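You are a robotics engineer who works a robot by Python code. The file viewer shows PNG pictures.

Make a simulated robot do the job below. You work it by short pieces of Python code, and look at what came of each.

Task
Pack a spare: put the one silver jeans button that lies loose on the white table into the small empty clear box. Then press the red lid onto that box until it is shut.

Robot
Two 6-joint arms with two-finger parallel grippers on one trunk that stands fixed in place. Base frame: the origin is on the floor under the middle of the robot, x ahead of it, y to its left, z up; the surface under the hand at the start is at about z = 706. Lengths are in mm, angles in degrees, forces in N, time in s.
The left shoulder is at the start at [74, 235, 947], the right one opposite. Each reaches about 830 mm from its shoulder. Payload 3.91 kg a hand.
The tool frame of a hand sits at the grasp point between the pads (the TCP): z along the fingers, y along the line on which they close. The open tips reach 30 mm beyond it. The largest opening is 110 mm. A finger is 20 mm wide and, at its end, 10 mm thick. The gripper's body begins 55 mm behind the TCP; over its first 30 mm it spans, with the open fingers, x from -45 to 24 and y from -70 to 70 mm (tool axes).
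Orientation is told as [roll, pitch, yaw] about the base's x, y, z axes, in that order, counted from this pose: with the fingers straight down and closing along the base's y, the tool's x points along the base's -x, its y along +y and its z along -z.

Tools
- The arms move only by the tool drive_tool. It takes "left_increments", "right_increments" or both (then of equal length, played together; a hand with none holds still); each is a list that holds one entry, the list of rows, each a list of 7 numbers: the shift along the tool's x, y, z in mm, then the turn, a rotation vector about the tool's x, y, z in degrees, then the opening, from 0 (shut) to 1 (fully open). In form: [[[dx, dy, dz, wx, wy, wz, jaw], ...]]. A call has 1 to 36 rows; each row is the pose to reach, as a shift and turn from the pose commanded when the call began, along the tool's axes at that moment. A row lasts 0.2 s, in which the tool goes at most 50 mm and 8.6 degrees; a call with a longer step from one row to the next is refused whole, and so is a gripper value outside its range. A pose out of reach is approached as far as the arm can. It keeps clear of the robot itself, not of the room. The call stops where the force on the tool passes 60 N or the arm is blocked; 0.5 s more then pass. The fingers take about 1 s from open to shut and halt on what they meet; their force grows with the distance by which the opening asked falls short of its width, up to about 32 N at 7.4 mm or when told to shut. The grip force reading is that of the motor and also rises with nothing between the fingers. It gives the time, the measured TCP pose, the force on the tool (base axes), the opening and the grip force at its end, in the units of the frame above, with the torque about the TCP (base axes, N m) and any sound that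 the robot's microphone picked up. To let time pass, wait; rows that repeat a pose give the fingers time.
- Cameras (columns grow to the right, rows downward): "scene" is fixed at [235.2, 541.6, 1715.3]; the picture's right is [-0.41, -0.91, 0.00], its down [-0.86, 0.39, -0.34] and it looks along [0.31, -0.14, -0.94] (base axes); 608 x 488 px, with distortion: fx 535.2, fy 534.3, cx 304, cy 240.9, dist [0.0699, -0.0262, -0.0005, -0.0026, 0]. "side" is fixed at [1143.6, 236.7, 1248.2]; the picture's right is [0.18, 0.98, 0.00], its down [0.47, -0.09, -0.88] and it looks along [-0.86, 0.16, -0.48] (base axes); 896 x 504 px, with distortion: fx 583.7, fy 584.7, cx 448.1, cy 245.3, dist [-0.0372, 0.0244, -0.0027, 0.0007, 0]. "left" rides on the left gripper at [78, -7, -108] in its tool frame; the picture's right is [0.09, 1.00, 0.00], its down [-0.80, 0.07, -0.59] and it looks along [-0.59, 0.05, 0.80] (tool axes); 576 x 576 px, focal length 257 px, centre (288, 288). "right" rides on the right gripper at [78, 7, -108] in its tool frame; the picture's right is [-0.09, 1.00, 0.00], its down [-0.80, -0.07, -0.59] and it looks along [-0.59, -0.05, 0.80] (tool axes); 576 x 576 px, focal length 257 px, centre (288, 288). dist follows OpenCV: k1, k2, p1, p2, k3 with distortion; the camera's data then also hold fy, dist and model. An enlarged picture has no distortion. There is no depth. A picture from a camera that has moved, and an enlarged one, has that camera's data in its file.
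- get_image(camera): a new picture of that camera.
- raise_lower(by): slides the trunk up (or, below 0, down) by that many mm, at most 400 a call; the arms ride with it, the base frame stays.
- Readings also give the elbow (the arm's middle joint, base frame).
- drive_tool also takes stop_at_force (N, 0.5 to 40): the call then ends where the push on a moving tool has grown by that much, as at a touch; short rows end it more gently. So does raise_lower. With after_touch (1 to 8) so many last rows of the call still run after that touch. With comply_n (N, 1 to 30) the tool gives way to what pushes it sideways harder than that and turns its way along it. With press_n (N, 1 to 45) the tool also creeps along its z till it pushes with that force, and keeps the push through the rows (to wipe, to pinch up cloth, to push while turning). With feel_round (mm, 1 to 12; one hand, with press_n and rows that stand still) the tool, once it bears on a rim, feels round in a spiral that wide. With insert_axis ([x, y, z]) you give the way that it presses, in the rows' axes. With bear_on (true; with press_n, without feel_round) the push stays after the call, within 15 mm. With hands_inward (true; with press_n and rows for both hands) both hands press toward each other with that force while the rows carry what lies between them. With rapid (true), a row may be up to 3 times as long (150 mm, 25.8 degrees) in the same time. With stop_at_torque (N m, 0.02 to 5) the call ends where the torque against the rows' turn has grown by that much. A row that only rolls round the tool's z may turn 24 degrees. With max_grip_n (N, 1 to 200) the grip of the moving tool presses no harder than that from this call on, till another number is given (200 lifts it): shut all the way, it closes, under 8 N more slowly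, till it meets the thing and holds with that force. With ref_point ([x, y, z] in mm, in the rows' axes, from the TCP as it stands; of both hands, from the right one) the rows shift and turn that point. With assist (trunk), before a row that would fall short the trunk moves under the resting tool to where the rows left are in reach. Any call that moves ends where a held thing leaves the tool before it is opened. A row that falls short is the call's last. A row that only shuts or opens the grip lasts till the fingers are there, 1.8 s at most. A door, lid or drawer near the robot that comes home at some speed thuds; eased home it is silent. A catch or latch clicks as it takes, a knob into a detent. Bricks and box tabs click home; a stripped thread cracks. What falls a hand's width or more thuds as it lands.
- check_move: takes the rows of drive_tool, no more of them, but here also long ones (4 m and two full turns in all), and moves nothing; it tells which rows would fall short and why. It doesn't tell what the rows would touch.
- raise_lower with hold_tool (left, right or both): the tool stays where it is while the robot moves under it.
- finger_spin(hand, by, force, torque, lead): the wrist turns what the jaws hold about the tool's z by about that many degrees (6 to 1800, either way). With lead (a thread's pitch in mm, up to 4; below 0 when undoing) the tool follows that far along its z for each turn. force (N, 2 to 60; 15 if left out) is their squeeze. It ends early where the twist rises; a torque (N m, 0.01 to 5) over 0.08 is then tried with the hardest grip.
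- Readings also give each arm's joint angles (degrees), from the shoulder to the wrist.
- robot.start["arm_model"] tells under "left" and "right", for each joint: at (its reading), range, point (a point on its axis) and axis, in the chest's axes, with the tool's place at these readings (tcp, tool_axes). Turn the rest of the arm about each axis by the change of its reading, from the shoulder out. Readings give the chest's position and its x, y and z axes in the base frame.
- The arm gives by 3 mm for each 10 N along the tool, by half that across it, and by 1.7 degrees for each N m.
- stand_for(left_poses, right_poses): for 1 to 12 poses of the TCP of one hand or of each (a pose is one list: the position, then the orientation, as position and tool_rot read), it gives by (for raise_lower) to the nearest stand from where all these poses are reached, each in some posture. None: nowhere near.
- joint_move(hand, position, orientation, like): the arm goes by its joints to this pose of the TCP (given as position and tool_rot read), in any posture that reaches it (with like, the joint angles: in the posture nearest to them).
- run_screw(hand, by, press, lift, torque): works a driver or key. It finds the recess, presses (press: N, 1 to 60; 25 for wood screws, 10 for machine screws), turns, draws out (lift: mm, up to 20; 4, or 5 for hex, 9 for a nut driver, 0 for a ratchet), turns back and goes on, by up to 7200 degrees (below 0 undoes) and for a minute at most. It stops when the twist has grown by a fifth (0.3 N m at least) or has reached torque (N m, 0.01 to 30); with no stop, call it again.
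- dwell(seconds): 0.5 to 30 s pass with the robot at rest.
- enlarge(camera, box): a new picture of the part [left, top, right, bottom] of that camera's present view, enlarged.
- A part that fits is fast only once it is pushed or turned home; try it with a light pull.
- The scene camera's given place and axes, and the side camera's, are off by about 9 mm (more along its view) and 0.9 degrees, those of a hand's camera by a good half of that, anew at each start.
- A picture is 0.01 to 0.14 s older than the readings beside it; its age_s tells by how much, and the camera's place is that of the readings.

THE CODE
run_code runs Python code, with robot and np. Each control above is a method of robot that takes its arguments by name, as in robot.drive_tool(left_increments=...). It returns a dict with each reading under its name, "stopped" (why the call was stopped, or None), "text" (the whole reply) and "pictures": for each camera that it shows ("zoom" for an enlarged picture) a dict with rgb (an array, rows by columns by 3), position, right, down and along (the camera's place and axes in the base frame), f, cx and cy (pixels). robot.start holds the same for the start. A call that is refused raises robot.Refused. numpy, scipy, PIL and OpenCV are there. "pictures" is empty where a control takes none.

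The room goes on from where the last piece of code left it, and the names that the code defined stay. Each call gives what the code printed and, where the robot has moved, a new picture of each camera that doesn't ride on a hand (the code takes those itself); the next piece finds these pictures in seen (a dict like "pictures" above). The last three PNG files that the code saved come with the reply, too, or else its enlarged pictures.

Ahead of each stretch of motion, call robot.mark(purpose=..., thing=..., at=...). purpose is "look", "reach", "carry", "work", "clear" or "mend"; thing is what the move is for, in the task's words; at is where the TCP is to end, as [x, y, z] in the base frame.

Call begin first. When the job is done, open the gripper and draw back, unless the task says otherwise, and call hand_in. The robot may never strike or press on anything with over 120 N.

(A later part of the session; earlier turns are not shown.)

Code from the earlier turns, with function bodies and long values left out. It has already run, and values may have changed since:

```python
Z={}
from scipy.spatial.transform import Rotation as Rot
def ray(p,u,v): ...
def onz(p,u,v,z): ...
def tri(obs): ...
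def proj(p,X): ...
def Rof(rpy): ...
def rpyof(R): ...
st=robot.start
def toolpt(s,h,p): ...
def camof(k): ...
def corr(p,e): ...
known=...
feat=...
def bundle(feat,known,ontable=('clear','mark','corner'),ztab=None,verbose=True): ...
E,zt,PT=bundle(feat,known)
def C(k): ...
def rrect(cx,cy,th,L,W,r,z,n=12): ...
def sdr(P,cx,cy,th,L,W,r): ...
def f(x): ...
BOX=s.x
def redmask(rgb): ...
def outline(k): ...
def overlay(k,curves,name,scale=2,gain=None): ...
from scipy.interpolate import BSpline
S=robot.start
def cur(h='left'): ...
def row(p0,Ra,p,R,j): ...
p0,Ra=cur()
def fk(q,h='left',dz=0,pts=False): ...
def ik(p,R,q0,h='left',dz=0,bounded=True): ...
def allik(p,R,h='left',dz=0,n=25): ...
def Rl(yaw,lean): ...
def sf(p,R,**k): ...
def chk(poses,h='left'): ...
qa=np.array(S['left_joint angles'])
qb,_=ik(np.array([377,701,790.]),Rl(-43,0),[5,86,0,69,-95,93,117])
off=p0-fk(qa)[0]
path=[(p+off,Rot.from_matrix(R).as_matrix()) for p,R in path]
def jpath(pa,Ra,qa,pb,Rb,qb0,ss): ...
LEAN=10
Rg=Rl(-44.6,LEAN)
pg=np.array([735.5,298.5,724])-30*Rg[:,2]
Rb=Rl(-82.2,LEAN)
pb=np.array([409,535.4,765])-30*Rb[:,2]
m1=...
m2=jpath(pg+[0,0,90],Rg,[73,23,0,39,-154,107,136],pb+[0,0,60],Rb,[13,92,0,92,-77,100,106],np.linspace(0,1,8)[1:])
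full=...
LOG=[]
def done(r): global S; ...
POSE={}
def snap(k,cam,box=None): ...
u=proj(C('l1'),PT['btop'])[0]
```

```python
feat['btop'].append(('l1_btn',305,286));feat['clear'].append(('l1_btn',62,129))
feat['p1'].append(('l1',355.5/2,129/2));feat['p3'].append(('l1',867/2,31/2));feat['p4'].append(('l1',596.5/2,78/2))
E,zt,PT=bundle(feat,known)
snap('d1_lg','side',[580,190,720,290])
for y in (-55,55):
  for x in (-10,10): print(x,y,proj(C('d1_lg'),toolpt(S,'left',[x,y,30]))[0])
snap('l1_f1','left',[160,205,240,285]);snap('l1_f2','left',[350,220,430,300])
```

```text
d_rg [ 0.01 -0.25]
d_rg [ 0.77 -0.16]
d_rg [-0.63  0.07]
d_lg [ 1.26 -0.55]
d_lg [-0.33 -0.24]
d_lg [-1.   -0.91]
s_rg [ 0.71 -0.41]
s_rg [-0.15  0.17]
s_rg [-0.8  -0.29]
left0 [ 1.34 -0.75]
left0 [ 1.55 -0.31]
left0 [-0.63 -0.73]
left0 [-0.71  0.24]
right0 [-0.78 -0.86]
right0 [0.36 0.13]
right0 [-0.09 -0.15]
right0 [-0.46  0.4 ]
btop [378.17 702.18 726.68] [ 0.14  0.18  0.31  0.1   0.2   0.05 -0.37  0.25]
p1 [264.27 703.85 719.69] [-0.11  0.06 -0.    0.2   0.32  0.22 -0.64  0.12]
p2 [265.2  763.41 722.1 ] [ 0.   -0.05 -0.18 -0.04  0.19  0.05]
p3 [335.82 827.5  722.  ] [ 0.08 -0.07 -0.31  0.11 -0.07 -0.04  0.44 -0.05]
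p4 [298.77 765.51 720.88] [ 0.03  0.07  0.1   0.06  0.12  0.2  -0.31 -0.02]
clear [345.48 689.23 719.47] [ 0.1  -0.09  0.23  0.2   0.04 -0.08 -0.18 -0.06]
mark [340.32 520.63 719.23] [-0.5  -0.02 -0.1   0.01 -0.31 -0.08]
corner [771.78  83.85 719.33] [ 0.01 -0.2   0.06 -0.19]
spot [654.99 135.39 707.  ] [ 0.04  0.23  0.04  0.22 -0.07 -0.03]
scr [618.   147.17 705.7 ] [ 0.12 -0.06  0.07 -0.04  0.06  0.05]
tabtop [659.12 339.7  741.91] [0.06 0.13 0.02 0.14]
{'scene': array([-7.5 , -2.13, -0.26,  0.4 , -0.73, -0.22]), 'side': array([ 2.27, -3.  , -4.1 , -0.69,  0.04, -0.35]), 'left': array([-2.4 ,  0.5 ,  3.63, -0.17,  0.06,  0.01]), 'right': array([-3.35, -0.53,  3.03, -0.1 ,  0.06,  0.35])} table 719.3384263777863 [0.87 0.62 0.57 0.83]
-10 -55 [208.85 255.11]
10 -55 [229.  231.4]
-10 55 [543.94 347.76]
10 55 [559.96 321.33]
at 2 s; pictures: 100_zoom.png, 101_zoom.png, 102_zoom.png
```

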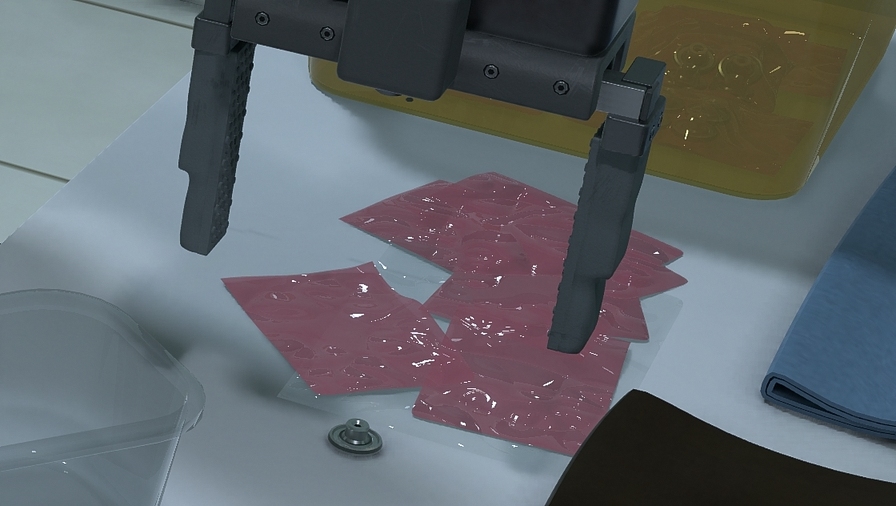

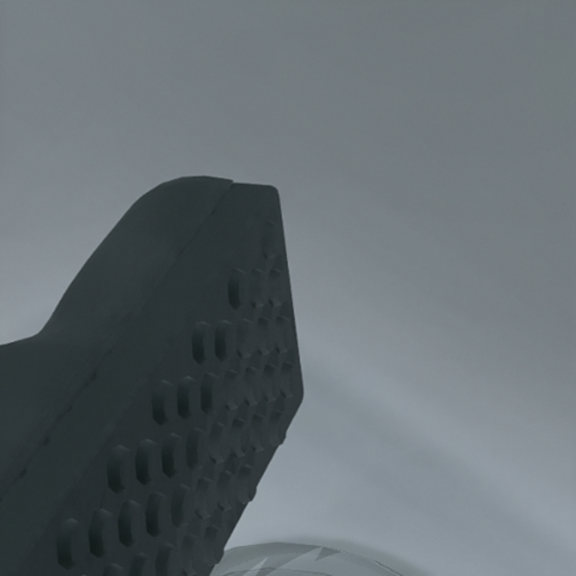

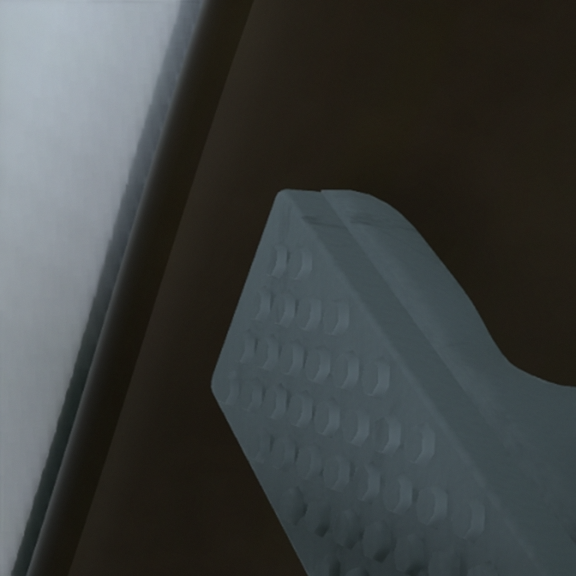

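```python
g=56
known=[('d_rg',245,476,toolpt(st,'right',[-10,-g,30])),('d_rg',260,440,toolpt(st,'right',[10,-g,30])),('d_rg',694,441,toolpt(st,'right',[-10,g,30])),
('d_lg',241,449,toolpt(st,'left',[-10,-g,30])),('d_lg',560,430,toolpt(st,'left',[-10,g,30])),('d_lg',528,413,toolpt(st,'left',[10,g,30])),
('s_rg',103,378,toolpt(st,'right',[10,g,30])),('s_rg',353,276,toolpt(st,'right',[10,-g,30])),('s_rg',328,238,toolpt(st,'right',[-10,-g,30])),
('l1_f1',277,185,toolpt(S,'left',[10,-g,30])),('l1_f1',304,398,toolpt(S,'left',[-10,-g,30])),('l1_f2',280,188,toolpt(S,'left',[10,g,30])),('l1_f2',210,385,toolpt(S,'left',[-10,g,30])),
('d1_lg',207,256,toolpt(S,'left',[-10,-g,30])),('d1_lg',547,348,toolpt(S,'left',[-10,g,30])),
('right0',200,249,toolpt(st,'right',[10,-g,30])),('right0',207.5,275.5,toolpt(st,'right',[-10,-g,30])),('right0',389,231.5,toolpt(st,'right',[10,g,30])),('right0',385,261,toolpt(st,'right',[-10,g,30]))]
E,zt,PT=bundle(feat,known)
CMD=[np.array([377.3,701.1,810]),Rof([0,0,-43])]
def drive(poses,jaws,**k):
    global CMD
    if np.isscalar(jaws): jaws=[jaws]*len(poses)
    rows=[row(CMD[0],CMD[1],p,R,float(np.clip(j/110,0,1))) for (p,R),j in zip(poses,jaws)]
    r=done(robot.drive_tool(left_increments=[rows],**k))
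    CMD=[np.array(poses[-1][0],float),poses[-1][1]] if (r['stopped'] is None and 'press_n' not in k) else list(cur())
    return r
def ease(n): t=np.linspace(0,1,n+1)[1:];return t*t*(3-2*t)
def line(p,R,n,a=None):
    a=a or CMD;w=Rot.from_matrix(R@a[1].T).as_rotvec()
    return [(a[0]+(np.array(p)-a[0])*s_,Rot.from_rotvec(w*s_).as_matrix()@a[1]) for s_ in ease(n)]
B=PT['btop'];Rbtn=Rof([0,0,-43])
drive(line([B[0],B[1],zt+30+6],Rbtn,7),[90,70,50,32,32,32,32])
snap('l2','left',[230,185,350,305]);snap('d2','side',[590,245,675,293])
print(proj(C('l2'),B),proj(C('d2'),B))
```

```text
d_rg [-0.59 -0.12]
d_rg [0.18 0.05]
d_rg [ 0.55 -0.06]
d_lg [-0.   -0.03]
d_lg [0.19 0.04]
d_lg [-0.47 -0.56]
s_rg [-0.37 -0.02]
s_rg [0.31 0.02]
s_rg [-0.32 -0.41]
l1_f1 [-0.05 -0.41]
l1_f1 [-0.03 -0.07]
l1_f2 [-0.01 -0.49]
l1_f2 [-0.19 -0.16]
d1_lg [-0.16 -0.14]
d1_lg [0.22 0.3 ]
right0 [-0.93 -0.78]
right0 [ 0.16 -0.04]
right0 [ 0.2  -0.03]
right0 [-0.14  0.28]
btop [377.75 701.92 726.94] [ 0.23  0.03  0.25  0.01  0.24  0.04 -0.26  0.12]
p1 [263.69 703.61 720.29] [-0.05  0.1  -0.02  0.12  0.35  0.18 -0.48  0.17]
p2 [264.7  763.18 722.58] [ 0.01 -0.07 -0.19 -0.05  0.21  0.05]
p3 [335.32 827.45 722.27] [-0.1  -0.03 -0.2  -0.03  0.05 -0.2   0.22  0.17]
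p4 [298.21 765.32 721.27] [ 0.02  0.11  0.08 -0.    0.18  0.09 -0.24  0.12]
clear [344.98 688.97 719.82] [ 0.19 -0.17  0.18  0.12  0.06 -0.1  -0.05 -0.13]
mark [339.75 520.46 719.6 ] [-0.42  0.03 -0.01  0.06 -0.35 -0.04]
corner [771.88  83.23 719.68] [ 0.01 -0.35  0.1  -0.33]
spot [654.86 134.89 707.04] [-0.02  0.3  -0.01  0.28 -0.1  -0.06]
scr [617.75 146.7  705.78] [ 0.1   0.06 -0.01  0.1   0.08  0.  ]
tabtop [658.57 339.63 742.75] [0.06 0.12 0.02 0.13]
{'scene': array([-8.77, -1.11, -1.01,  0.44, -0.64, -0.25]), 'side': array([ 3.28, -0.79, -5.12, -0.51, -0.04, -0.26]), 'left': array([-3.47,  1.14,  2.77, -0.07,  0.17,  0.09]), 'right': array([-3.15, -0.38,  0.88, -0.16, -0.04,  0.3 ])} table 719.6973603440507 [0.79 0.57 0.52 0.76]
time_s: 4.0
left_position: [376.7, 701.4, 755.9]
left_tool_rot: [-0.1, 0.2, -43.1]
left_force: [-0.3, 0.5, -0.5]
left_ft_torque: [0.03, -0.01, 0.0]
left_opening: 32.7
left_finger_force: 0.0
left_joint angles: [3.4, 88.2, 0.0, 70.2, -93.0, 92.4, 118.0]
left_elbow: [108.7, 583.7, 939.7]
left joints allow a turn about the tool's z of: [290.0, -50.0]
chest position: [2.6, 2.0, 946.1]
[[318.24 329.72]] [[448.3 307.1]]
at 4 s; pictures: scene, side, 104_zoom.png, 105_zoom.png
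```

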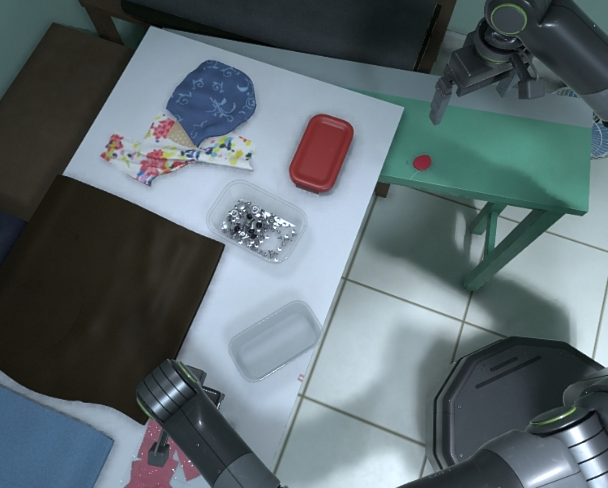

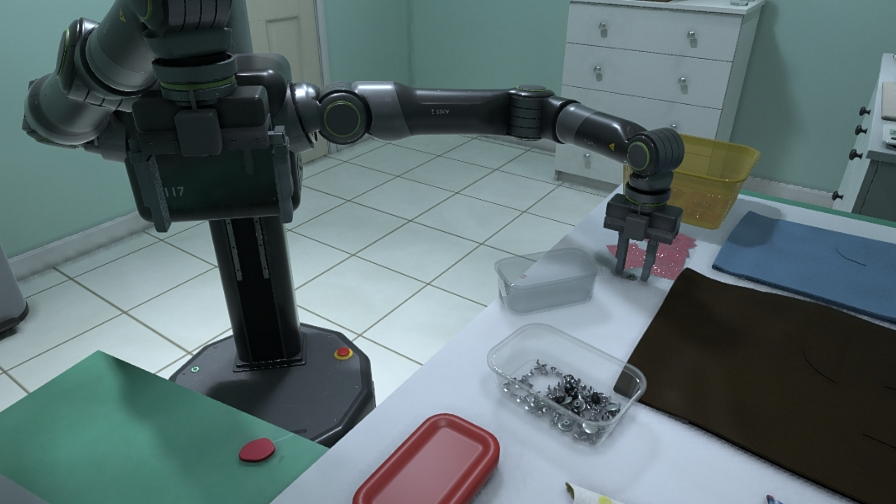

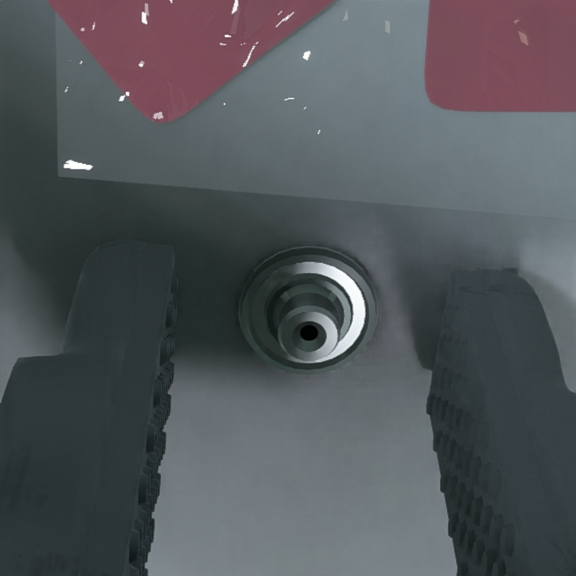

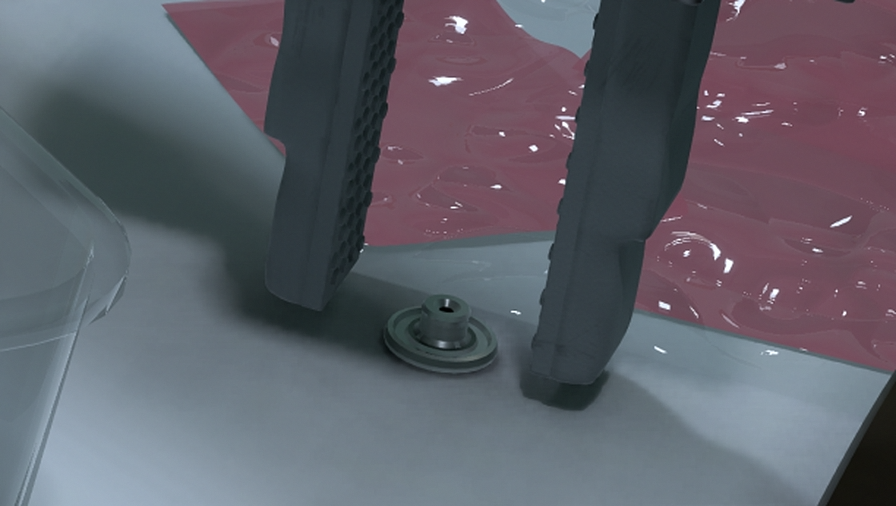

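```python
p=CMD[0].copy()
drive([(p-[0,0,d],Rbtn) for d in (2,3.6,4.6,5.3,5.9,6.4)],32,stop_at_force=2)
snap('d3','side',[590,245,675,293]);
```

```text
time_s: 5.4
left_position: [376.5, 701.4, 749.6]
left_tool_rot: [0.0, 0.2, -43.1]
left_force: [0.2, -1.1, 1.1]
left_ft_torque: [-0.01, 0.0, 0.0]
left_opening: 32.7
left_finger_force: 0.1
left_joint angles: [3.2, 87.7, 0.0, 70.2, -93.4, 92.0, 118.0]
left_elbow: [109.5, 584.0, 931.9]
left joints allow a turn about the tool's z of: [290.0, -50.0]
chest position: [2.5, 2.0, 946.1]
at 5 s; pictures: scene, side, 108_zoom.png
```

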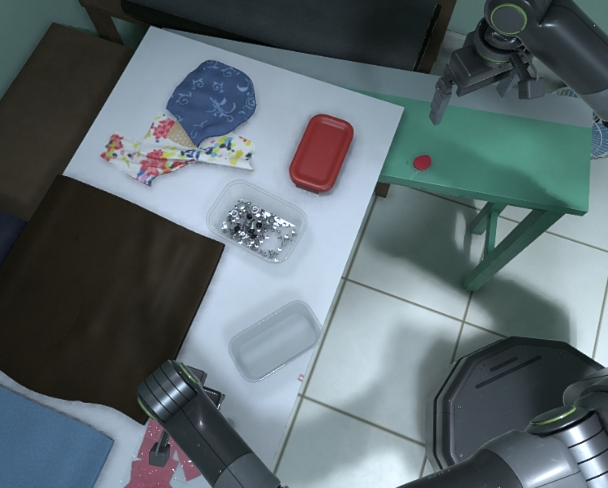

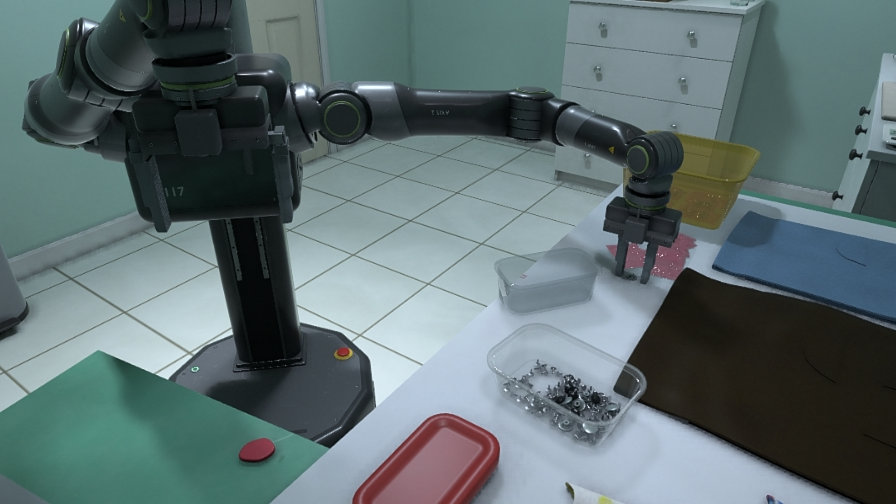

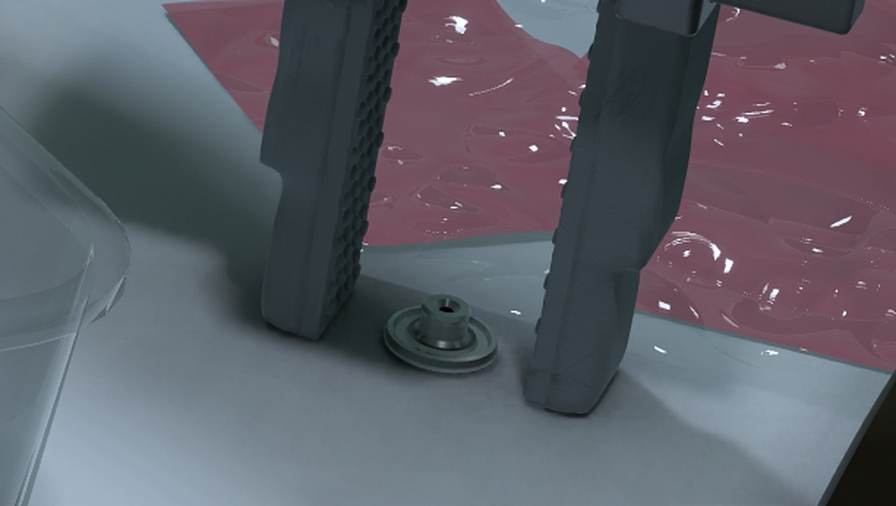

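```python
drive([(CMD[0]+[0,0,.4],Rbtn)],0,max_grip_n=12)
snap('l3','left',[230,185,350,305]);snap('d3','side',[590,245,675,293]);
```

```text
time_s: 7.3
left_position: [377.0, 701.6, 750.0]
left_tool_rot: [-0.3, 0.1, -42.9]
left_force: [-0.5, 0.1, 1.4]
left_ft_torque: [0.09, 0.0, 0.01]
left_opening: 16.8
left_finger_force: 9.9
left_joint angles: [3.9, 87.3, 0.0, 69.7, -93.8, 92.6, 117.8]
left_elbow: [108.1, 582.2, 931.4]
left joints allow a turn about the tool's z of: [290.0, -50.0]
chest position: [2.5, 2.0, 946.1]
at 7 s; pictures: scene, side, 111_zoom.png, 112_zoom.png
```

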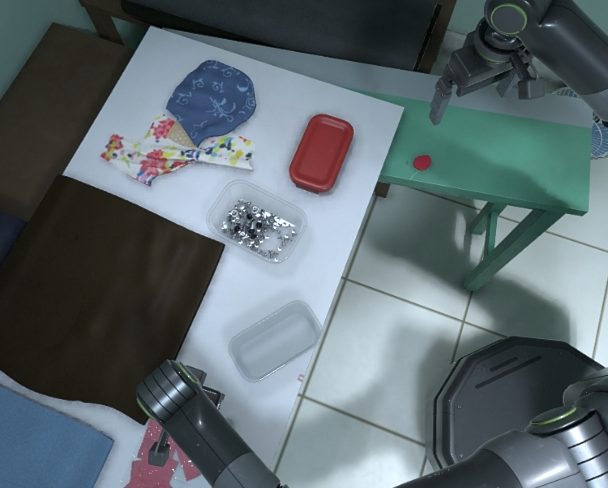

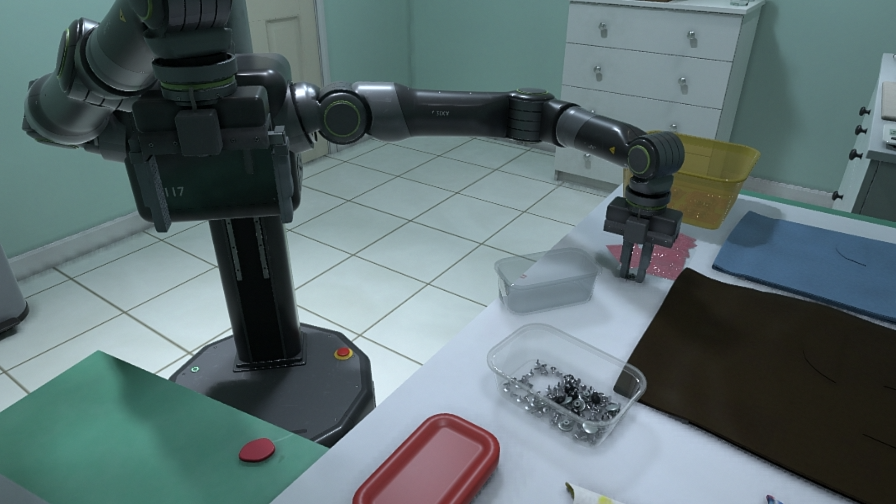

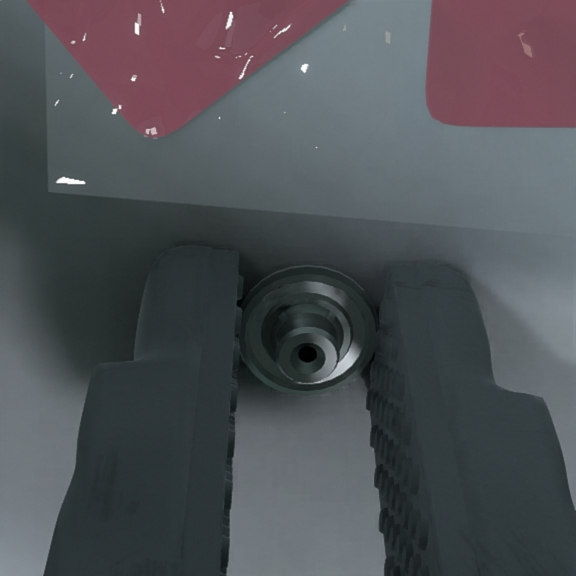

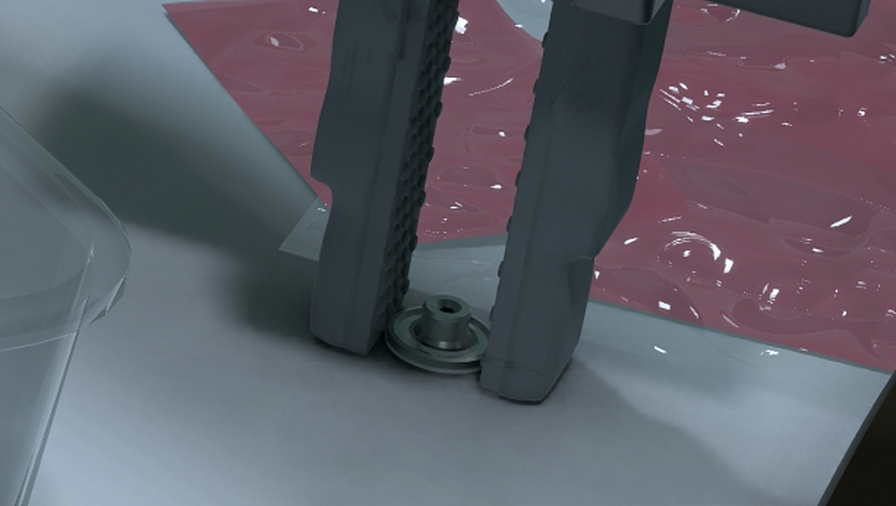

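```python
def spline(ctrl,n,Rb,Ra=None,r0=0,r1=1):
    ctrl=np.array(ctrl,float);k=min(3,len(ctrl)-1)
    kn=np.r_[[0]*k,np.linspace(0,1,len(ctrl)-k+1),[1]*k];P=BSpline(kn,ctrl,k)(np.linspace(0,1,400))
    s=np.r_[0,np.cumsum(np.linalg.norm(np.diff(P,axis=0),axis=1))];s/=s[-1]
    Ra=CMD[1] if Ra is None else Ra;w=Rot.from_matrix(Rb@Ra.T).as_rotvec()
    return [(np.array([np.interp(e,s,P[:,i]) for i in range(3)]),Rot.from_rotvec(w*np.clip((e-r0)/(r1-r0),0,1)).as_matrix()@Ra) for e in ease(n)]
def chkc(poses): return robot.check_move(left_increments=[[row(CMD[0],CMD[1],p,R,1) for p,R in poses]])['text']
p=CMD[0]
pth=spline([p,p+[0,0,60],[384,670,848],[404,560,852],[409.3,535.8,845],[409.3,535.8,822]],14,Rbtn)
for q_,_ in pth:print(q_)
t=chkc(pth);print(t)
if t.startswith('every'):
    robot.mark(purpose='carry',thing='silver jeans button',at=[409.3,535.8,754])
    drive(pth,0)
    snap('l4','left');overlay('l4',[rrect(*BOX)],'a.png',2)
    snap('l4_box','left',[170,90,420,340]);overlay('l4_box',[],'b.png',2)
    snap('d4','side',[470,215,640,320]);overlay('d4',[],'c.png',1)
```

```text
[377.75 701.9  753.35]
[377.81 701.61 763.58]
[378.06 700.29 779.23]
[378.83 696.34 798.9 ]
[380.74 686.37 819.84]
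[384.39 667.04 835.81]
[388.99 642.25 844.35]
[393.77 616.35 848.48]
[398.42 591.24 849.86]
[402.76 568.26 849.37]
[406.58 548.89 846.02]
[408.83 537.97 835.62]
[409.28 535.91 825.65]
[409.3 535.8 822. ]
every row is in reach
time_s: 11.2
left_position: [408.8, 533.7, 821.9]
left_tool_rot: [-0.2, 0.1, -42.9]
left_force: [-0.1, -0.2, 0.5]
left_ft_torque: [-0.01, 0.05, 0.02]
left_opening: 16.8
left_finger_force: 9.8
left_joint angles: [14.8, 88.0, 0.0, 100.5, -89.0, 104.3, 151.6]
left_elbow: [128.7, 582.7, 944.1]
left joints allow a turn about the tool's z of: [320.0, -20.0]
chest position: [2.7, 1.6, 946.1]
at 11 s; pictures: scene, side, a.png, b.png, c.png
```

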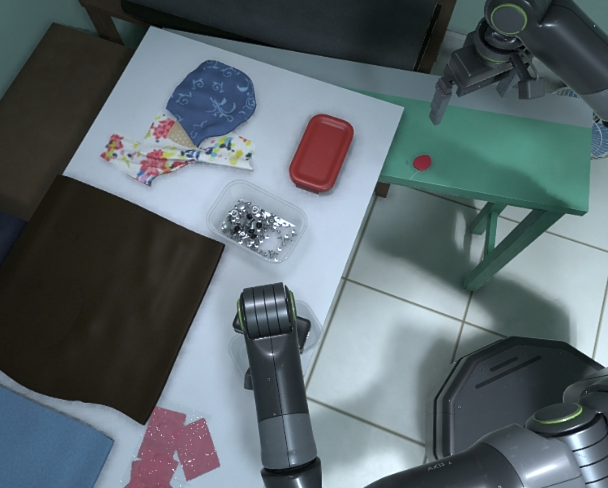

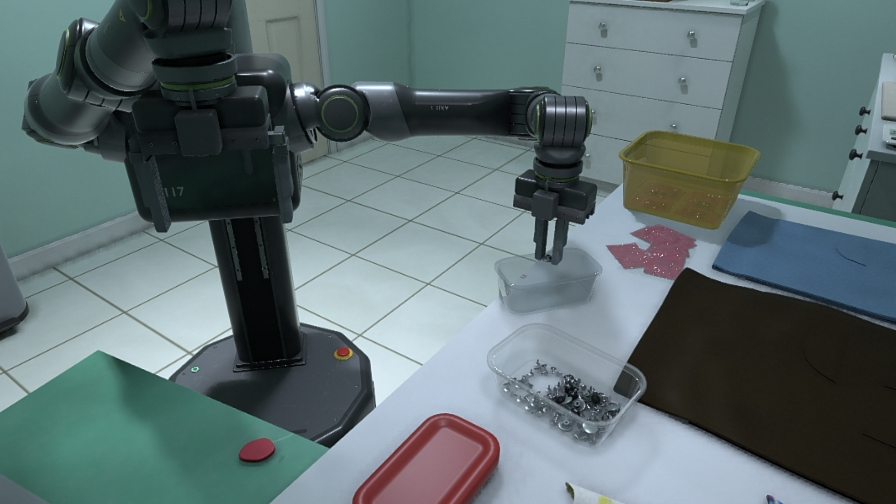

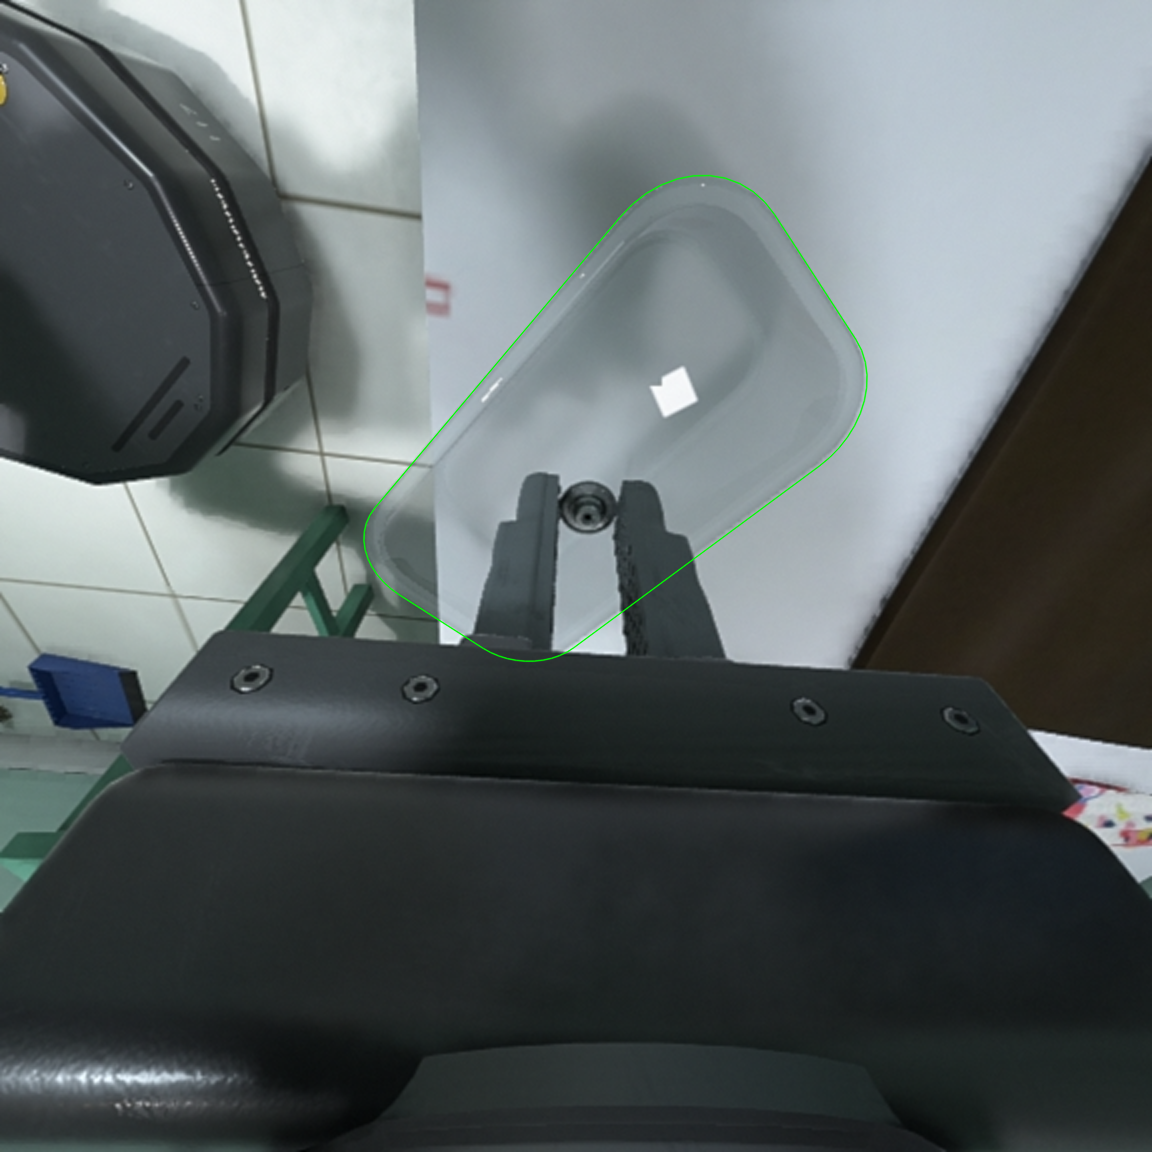

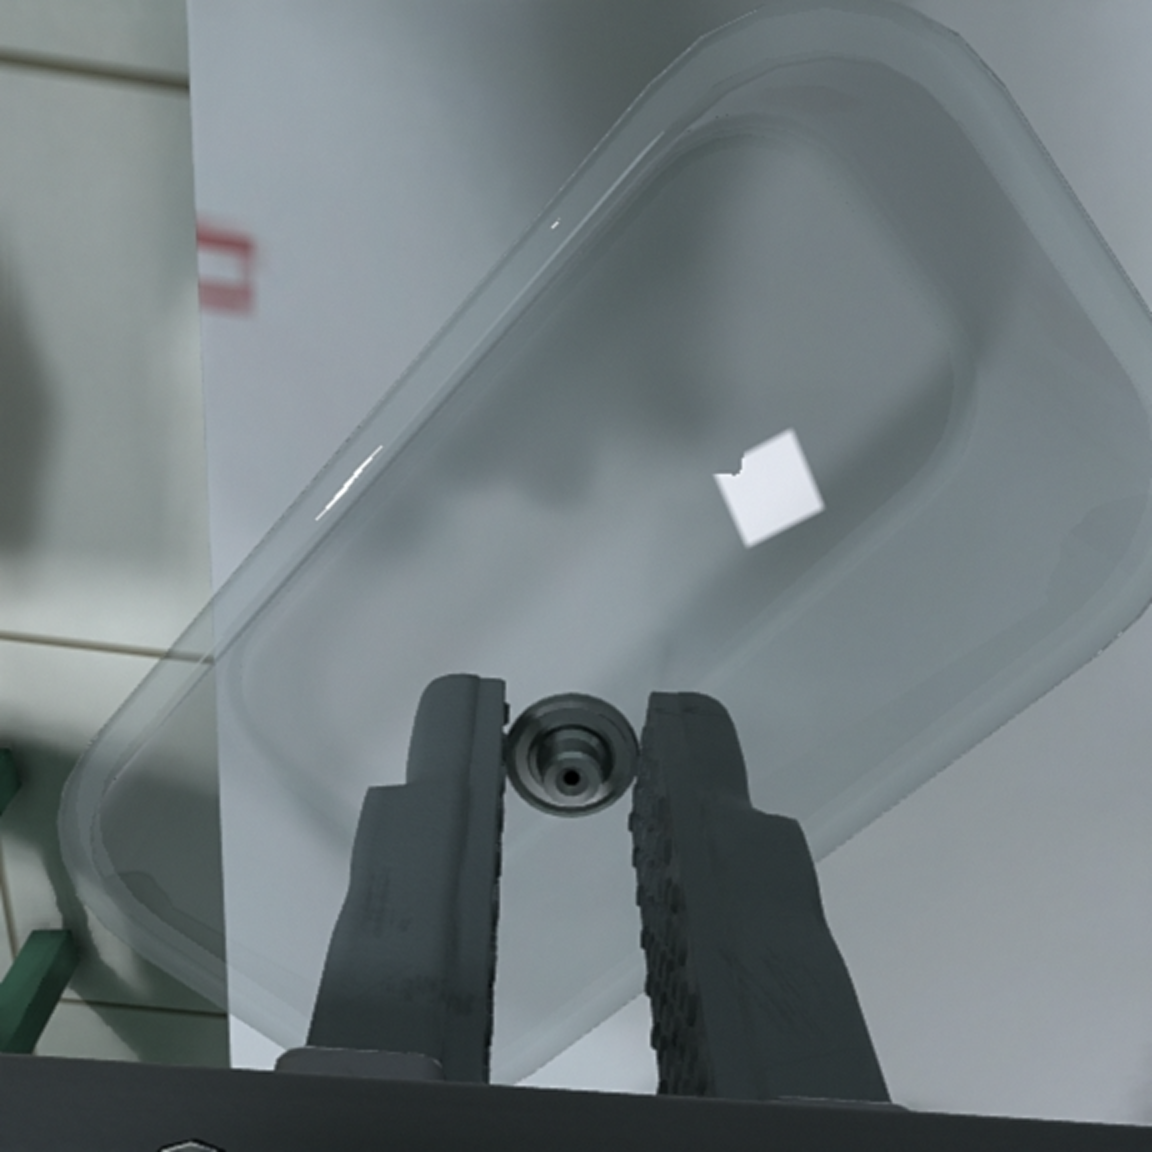

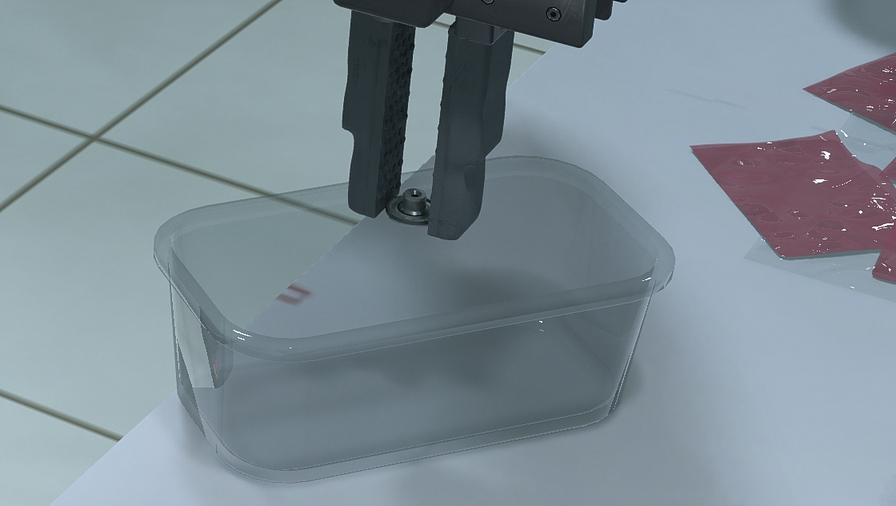

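```python
snap('l4_all','left',[172,72,444,344])
drive(line([409.5,536.5,758.5],Rbtn,6),0)
p=CMD[0].copy()
drive([(p-[0,0,d],Rbtn) for d in (2,3.5,4.6,5.4)],0,stop_at_force=2)
snap('l5','left');overlay('l5',[rrect(*BOX)],'a.png',2)
snap('d5','side',[490,245,610,320]);overlay('d5',[],'c.png',1)
```

```text
time_s: 12.9
left_position: [409.1, 537.2, 758.7]
left_tool_rot: [-0.2, -0.1, -42.8]
left_force: [0.3, -0.6, 0.2]
left_ft_torque: [0.03, 0.0, 0.01]
left_opening: 16.8
left_finger_force: 9.8
left_joint angles: [8.7, 82.4, 0.0, 101.1, -95.8, 99.4, 150.5]
left_elbow: [119.9, 582.2, 906.4]
left joints allow a turn about the tool's z of: [320.0, -20.0]
chest position: [2.7, 1.7, 946.1]
time_s: 14.3
left_position: [408.9, 536.3, 753.2]
left_tool_rot: [-0.3, -0.1, -42.8]
left_force: [0.7, 0.1, 1.0]
left_ft_torque: [0.0, -0.03, -0.03]
left_opening: 16.8
left_finger_force: 9.8
left_joint angles: [8.7, 81.5, 0.0, 100.9, -96.6, 99.8, 150.2]
left_elbow: [122.5, 577.6, 900.9]
left joints allow a turn about the tool's z of: [320.0, -20.0]
chest position: [2.6, 1.5, 946.1]
stopped in row 4 (left hand): the force on the tool changed by as much as was asked; the commanded pose now lies on the row's line, as far along as the tool got
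at 14 s; pictures: scene, side, a.png, c.png
```

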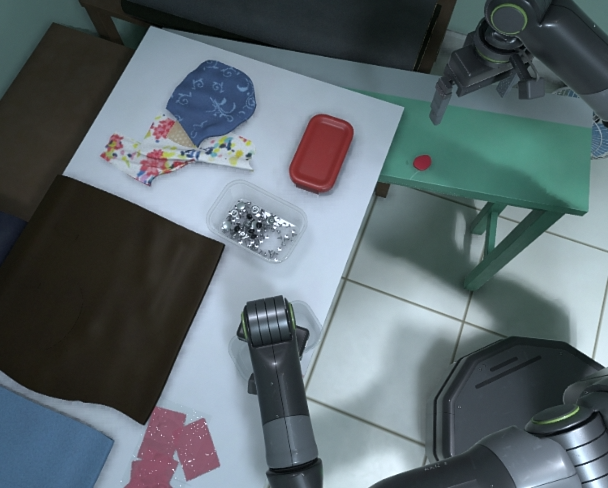

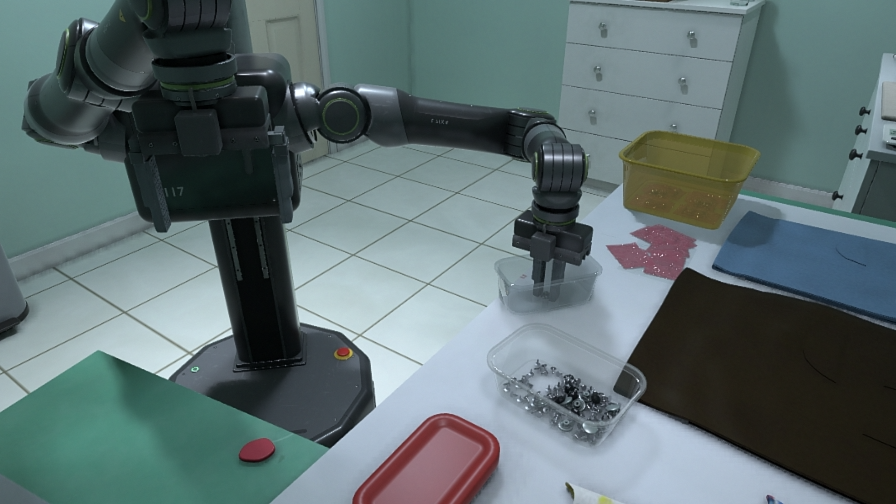

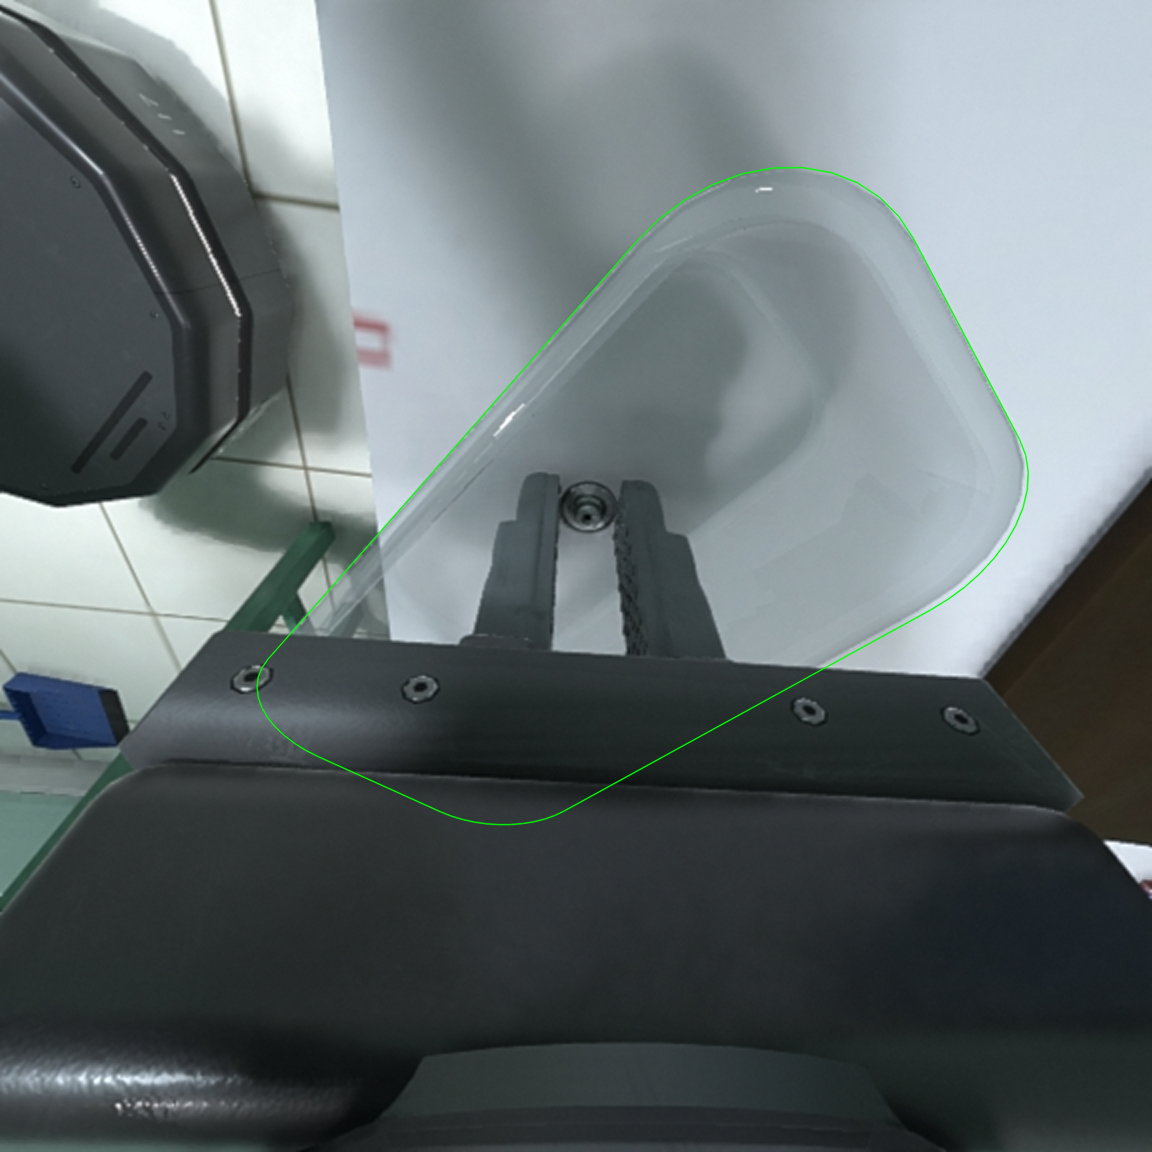

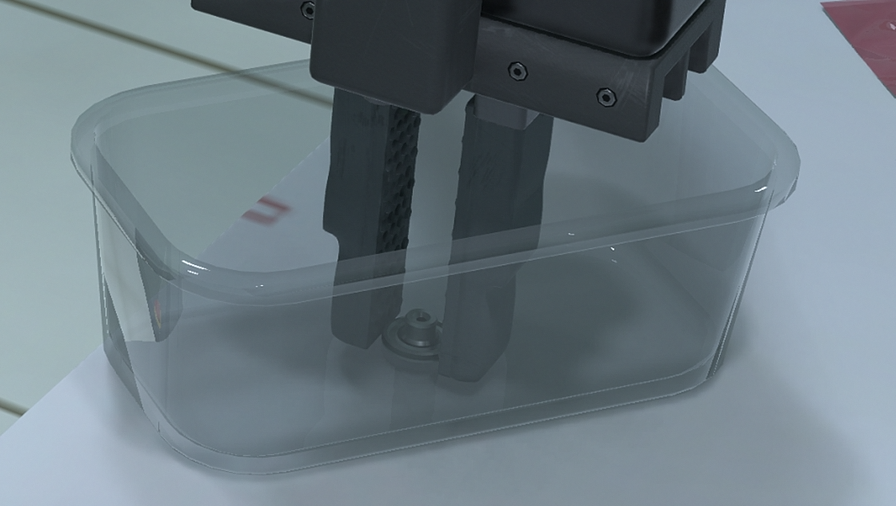

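```python
snap('l5_a','left',[290,70,530,310]);snap('l5_b','left',[140,130,330,320])
CMD=[np.array([409.5,536.5,753.2]),Rbtn]
robot.mark(purpose='clear',thing='silver jeans button',at=[409.5,536.5,830])
pth=[(CMD[0]+[0,0,.5],Rbtn)]*3+line([409.5,536.5,830],Rbtn,6,a=[CMD[0]+[0,0,.5],Rbtn])
drive(pth,26)
snap('l6','left',[172,72,444,344]);overlay('l6',[rrect(*BOX)],'a.png',2)
def bulge(poses,amp,az):
    # extra outward lean in mid-path, to keep the wrist off its limit
    P=np.array([CMD[0]]+[p for p,_ in poses]);s=np.cumsum(np.linalg.norm(np.diff(P[:,:2],axis=0),axis=1));s/=s[-1]
    ax=np.array([np.sin(np.radians(az)),-np.cos(np.radians(az)),0])
    return [(p,Rot.from_rotvec(ax*np.radians(amp)*np.sin(np.pi*e)).as_matrix()@R) for (p,R),e in zip(poses,s)]
def joints(poses):
    q=np.array(S['left_joint angles']);off=cur()[0]-fk(q)[0];Q=[]
    for p,R in poses:
        q,e=ik(p-off,R,q,bounded=False);Q.append(np.r_[q,e])
    return np.array(Q)
p=CMD[0];pre=pg+[0,0,48]
for amp,az in ((10,-20),(14,-20),(14,-45),(18,-30)):
    pth=bulge(spline([p,p+[25,0,22],[560,500,850],[690,375,840],pre+[-3,4,25],pre],16,Rg),amp,az)
    Q=joints(pth);print(amp,az,Q.min(0),Q.max(0))
```

```text
time_s: 17.0
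left_position: [410.0, 536.6, 830.3]
left_tool_rot: [-0.1, 0.2, -42.8]
left_force: [0.3, 0.3, -0.1]
left_ft_torque: [-0.01, -0.03, 0.01]
left_opening: 25.7
left_finger_force: 0.0
left_joint angles: [15.4, 88.9, 0.0, 100.0, -88.2, 104.8, 151.4]
left_elbow: [129.5, 582.9, 951.4]
left joints allow a turn about the tool's z of: [320.0, -20.0]
chest position: [2.7, 1.7, 946.1]
10 -20 [  16.76   23.8     0.     40.52 -153.77  105.85  136.54    0.  ] [ 72.65  88.     0.    99.34 -88.58 118.68 150.98   0.  ]
14 -20 [  16.58   23.8     0.     40.52 -153.77  105.53  136.54    0.  ] [ 72.61  88.18   0.    99.37 -88.42 114.74 150.96   0.  ]
14 -45 [  16.69   23.8     0.     40.52 -153.77  105.71  136.54    0.  ] [ 72.64  88.07   0.    99.24 -88.37 115.81 150.9    0.  ]
18 -30 [  16.43   23.8     0.     40.52 -153.77  105.28  136.54    0.  ] [ 72.59  88.33   0.    99.34 -88.22 112.74 150.91   0.  ]
at 17 s; pictures: scene, side, a.png
```

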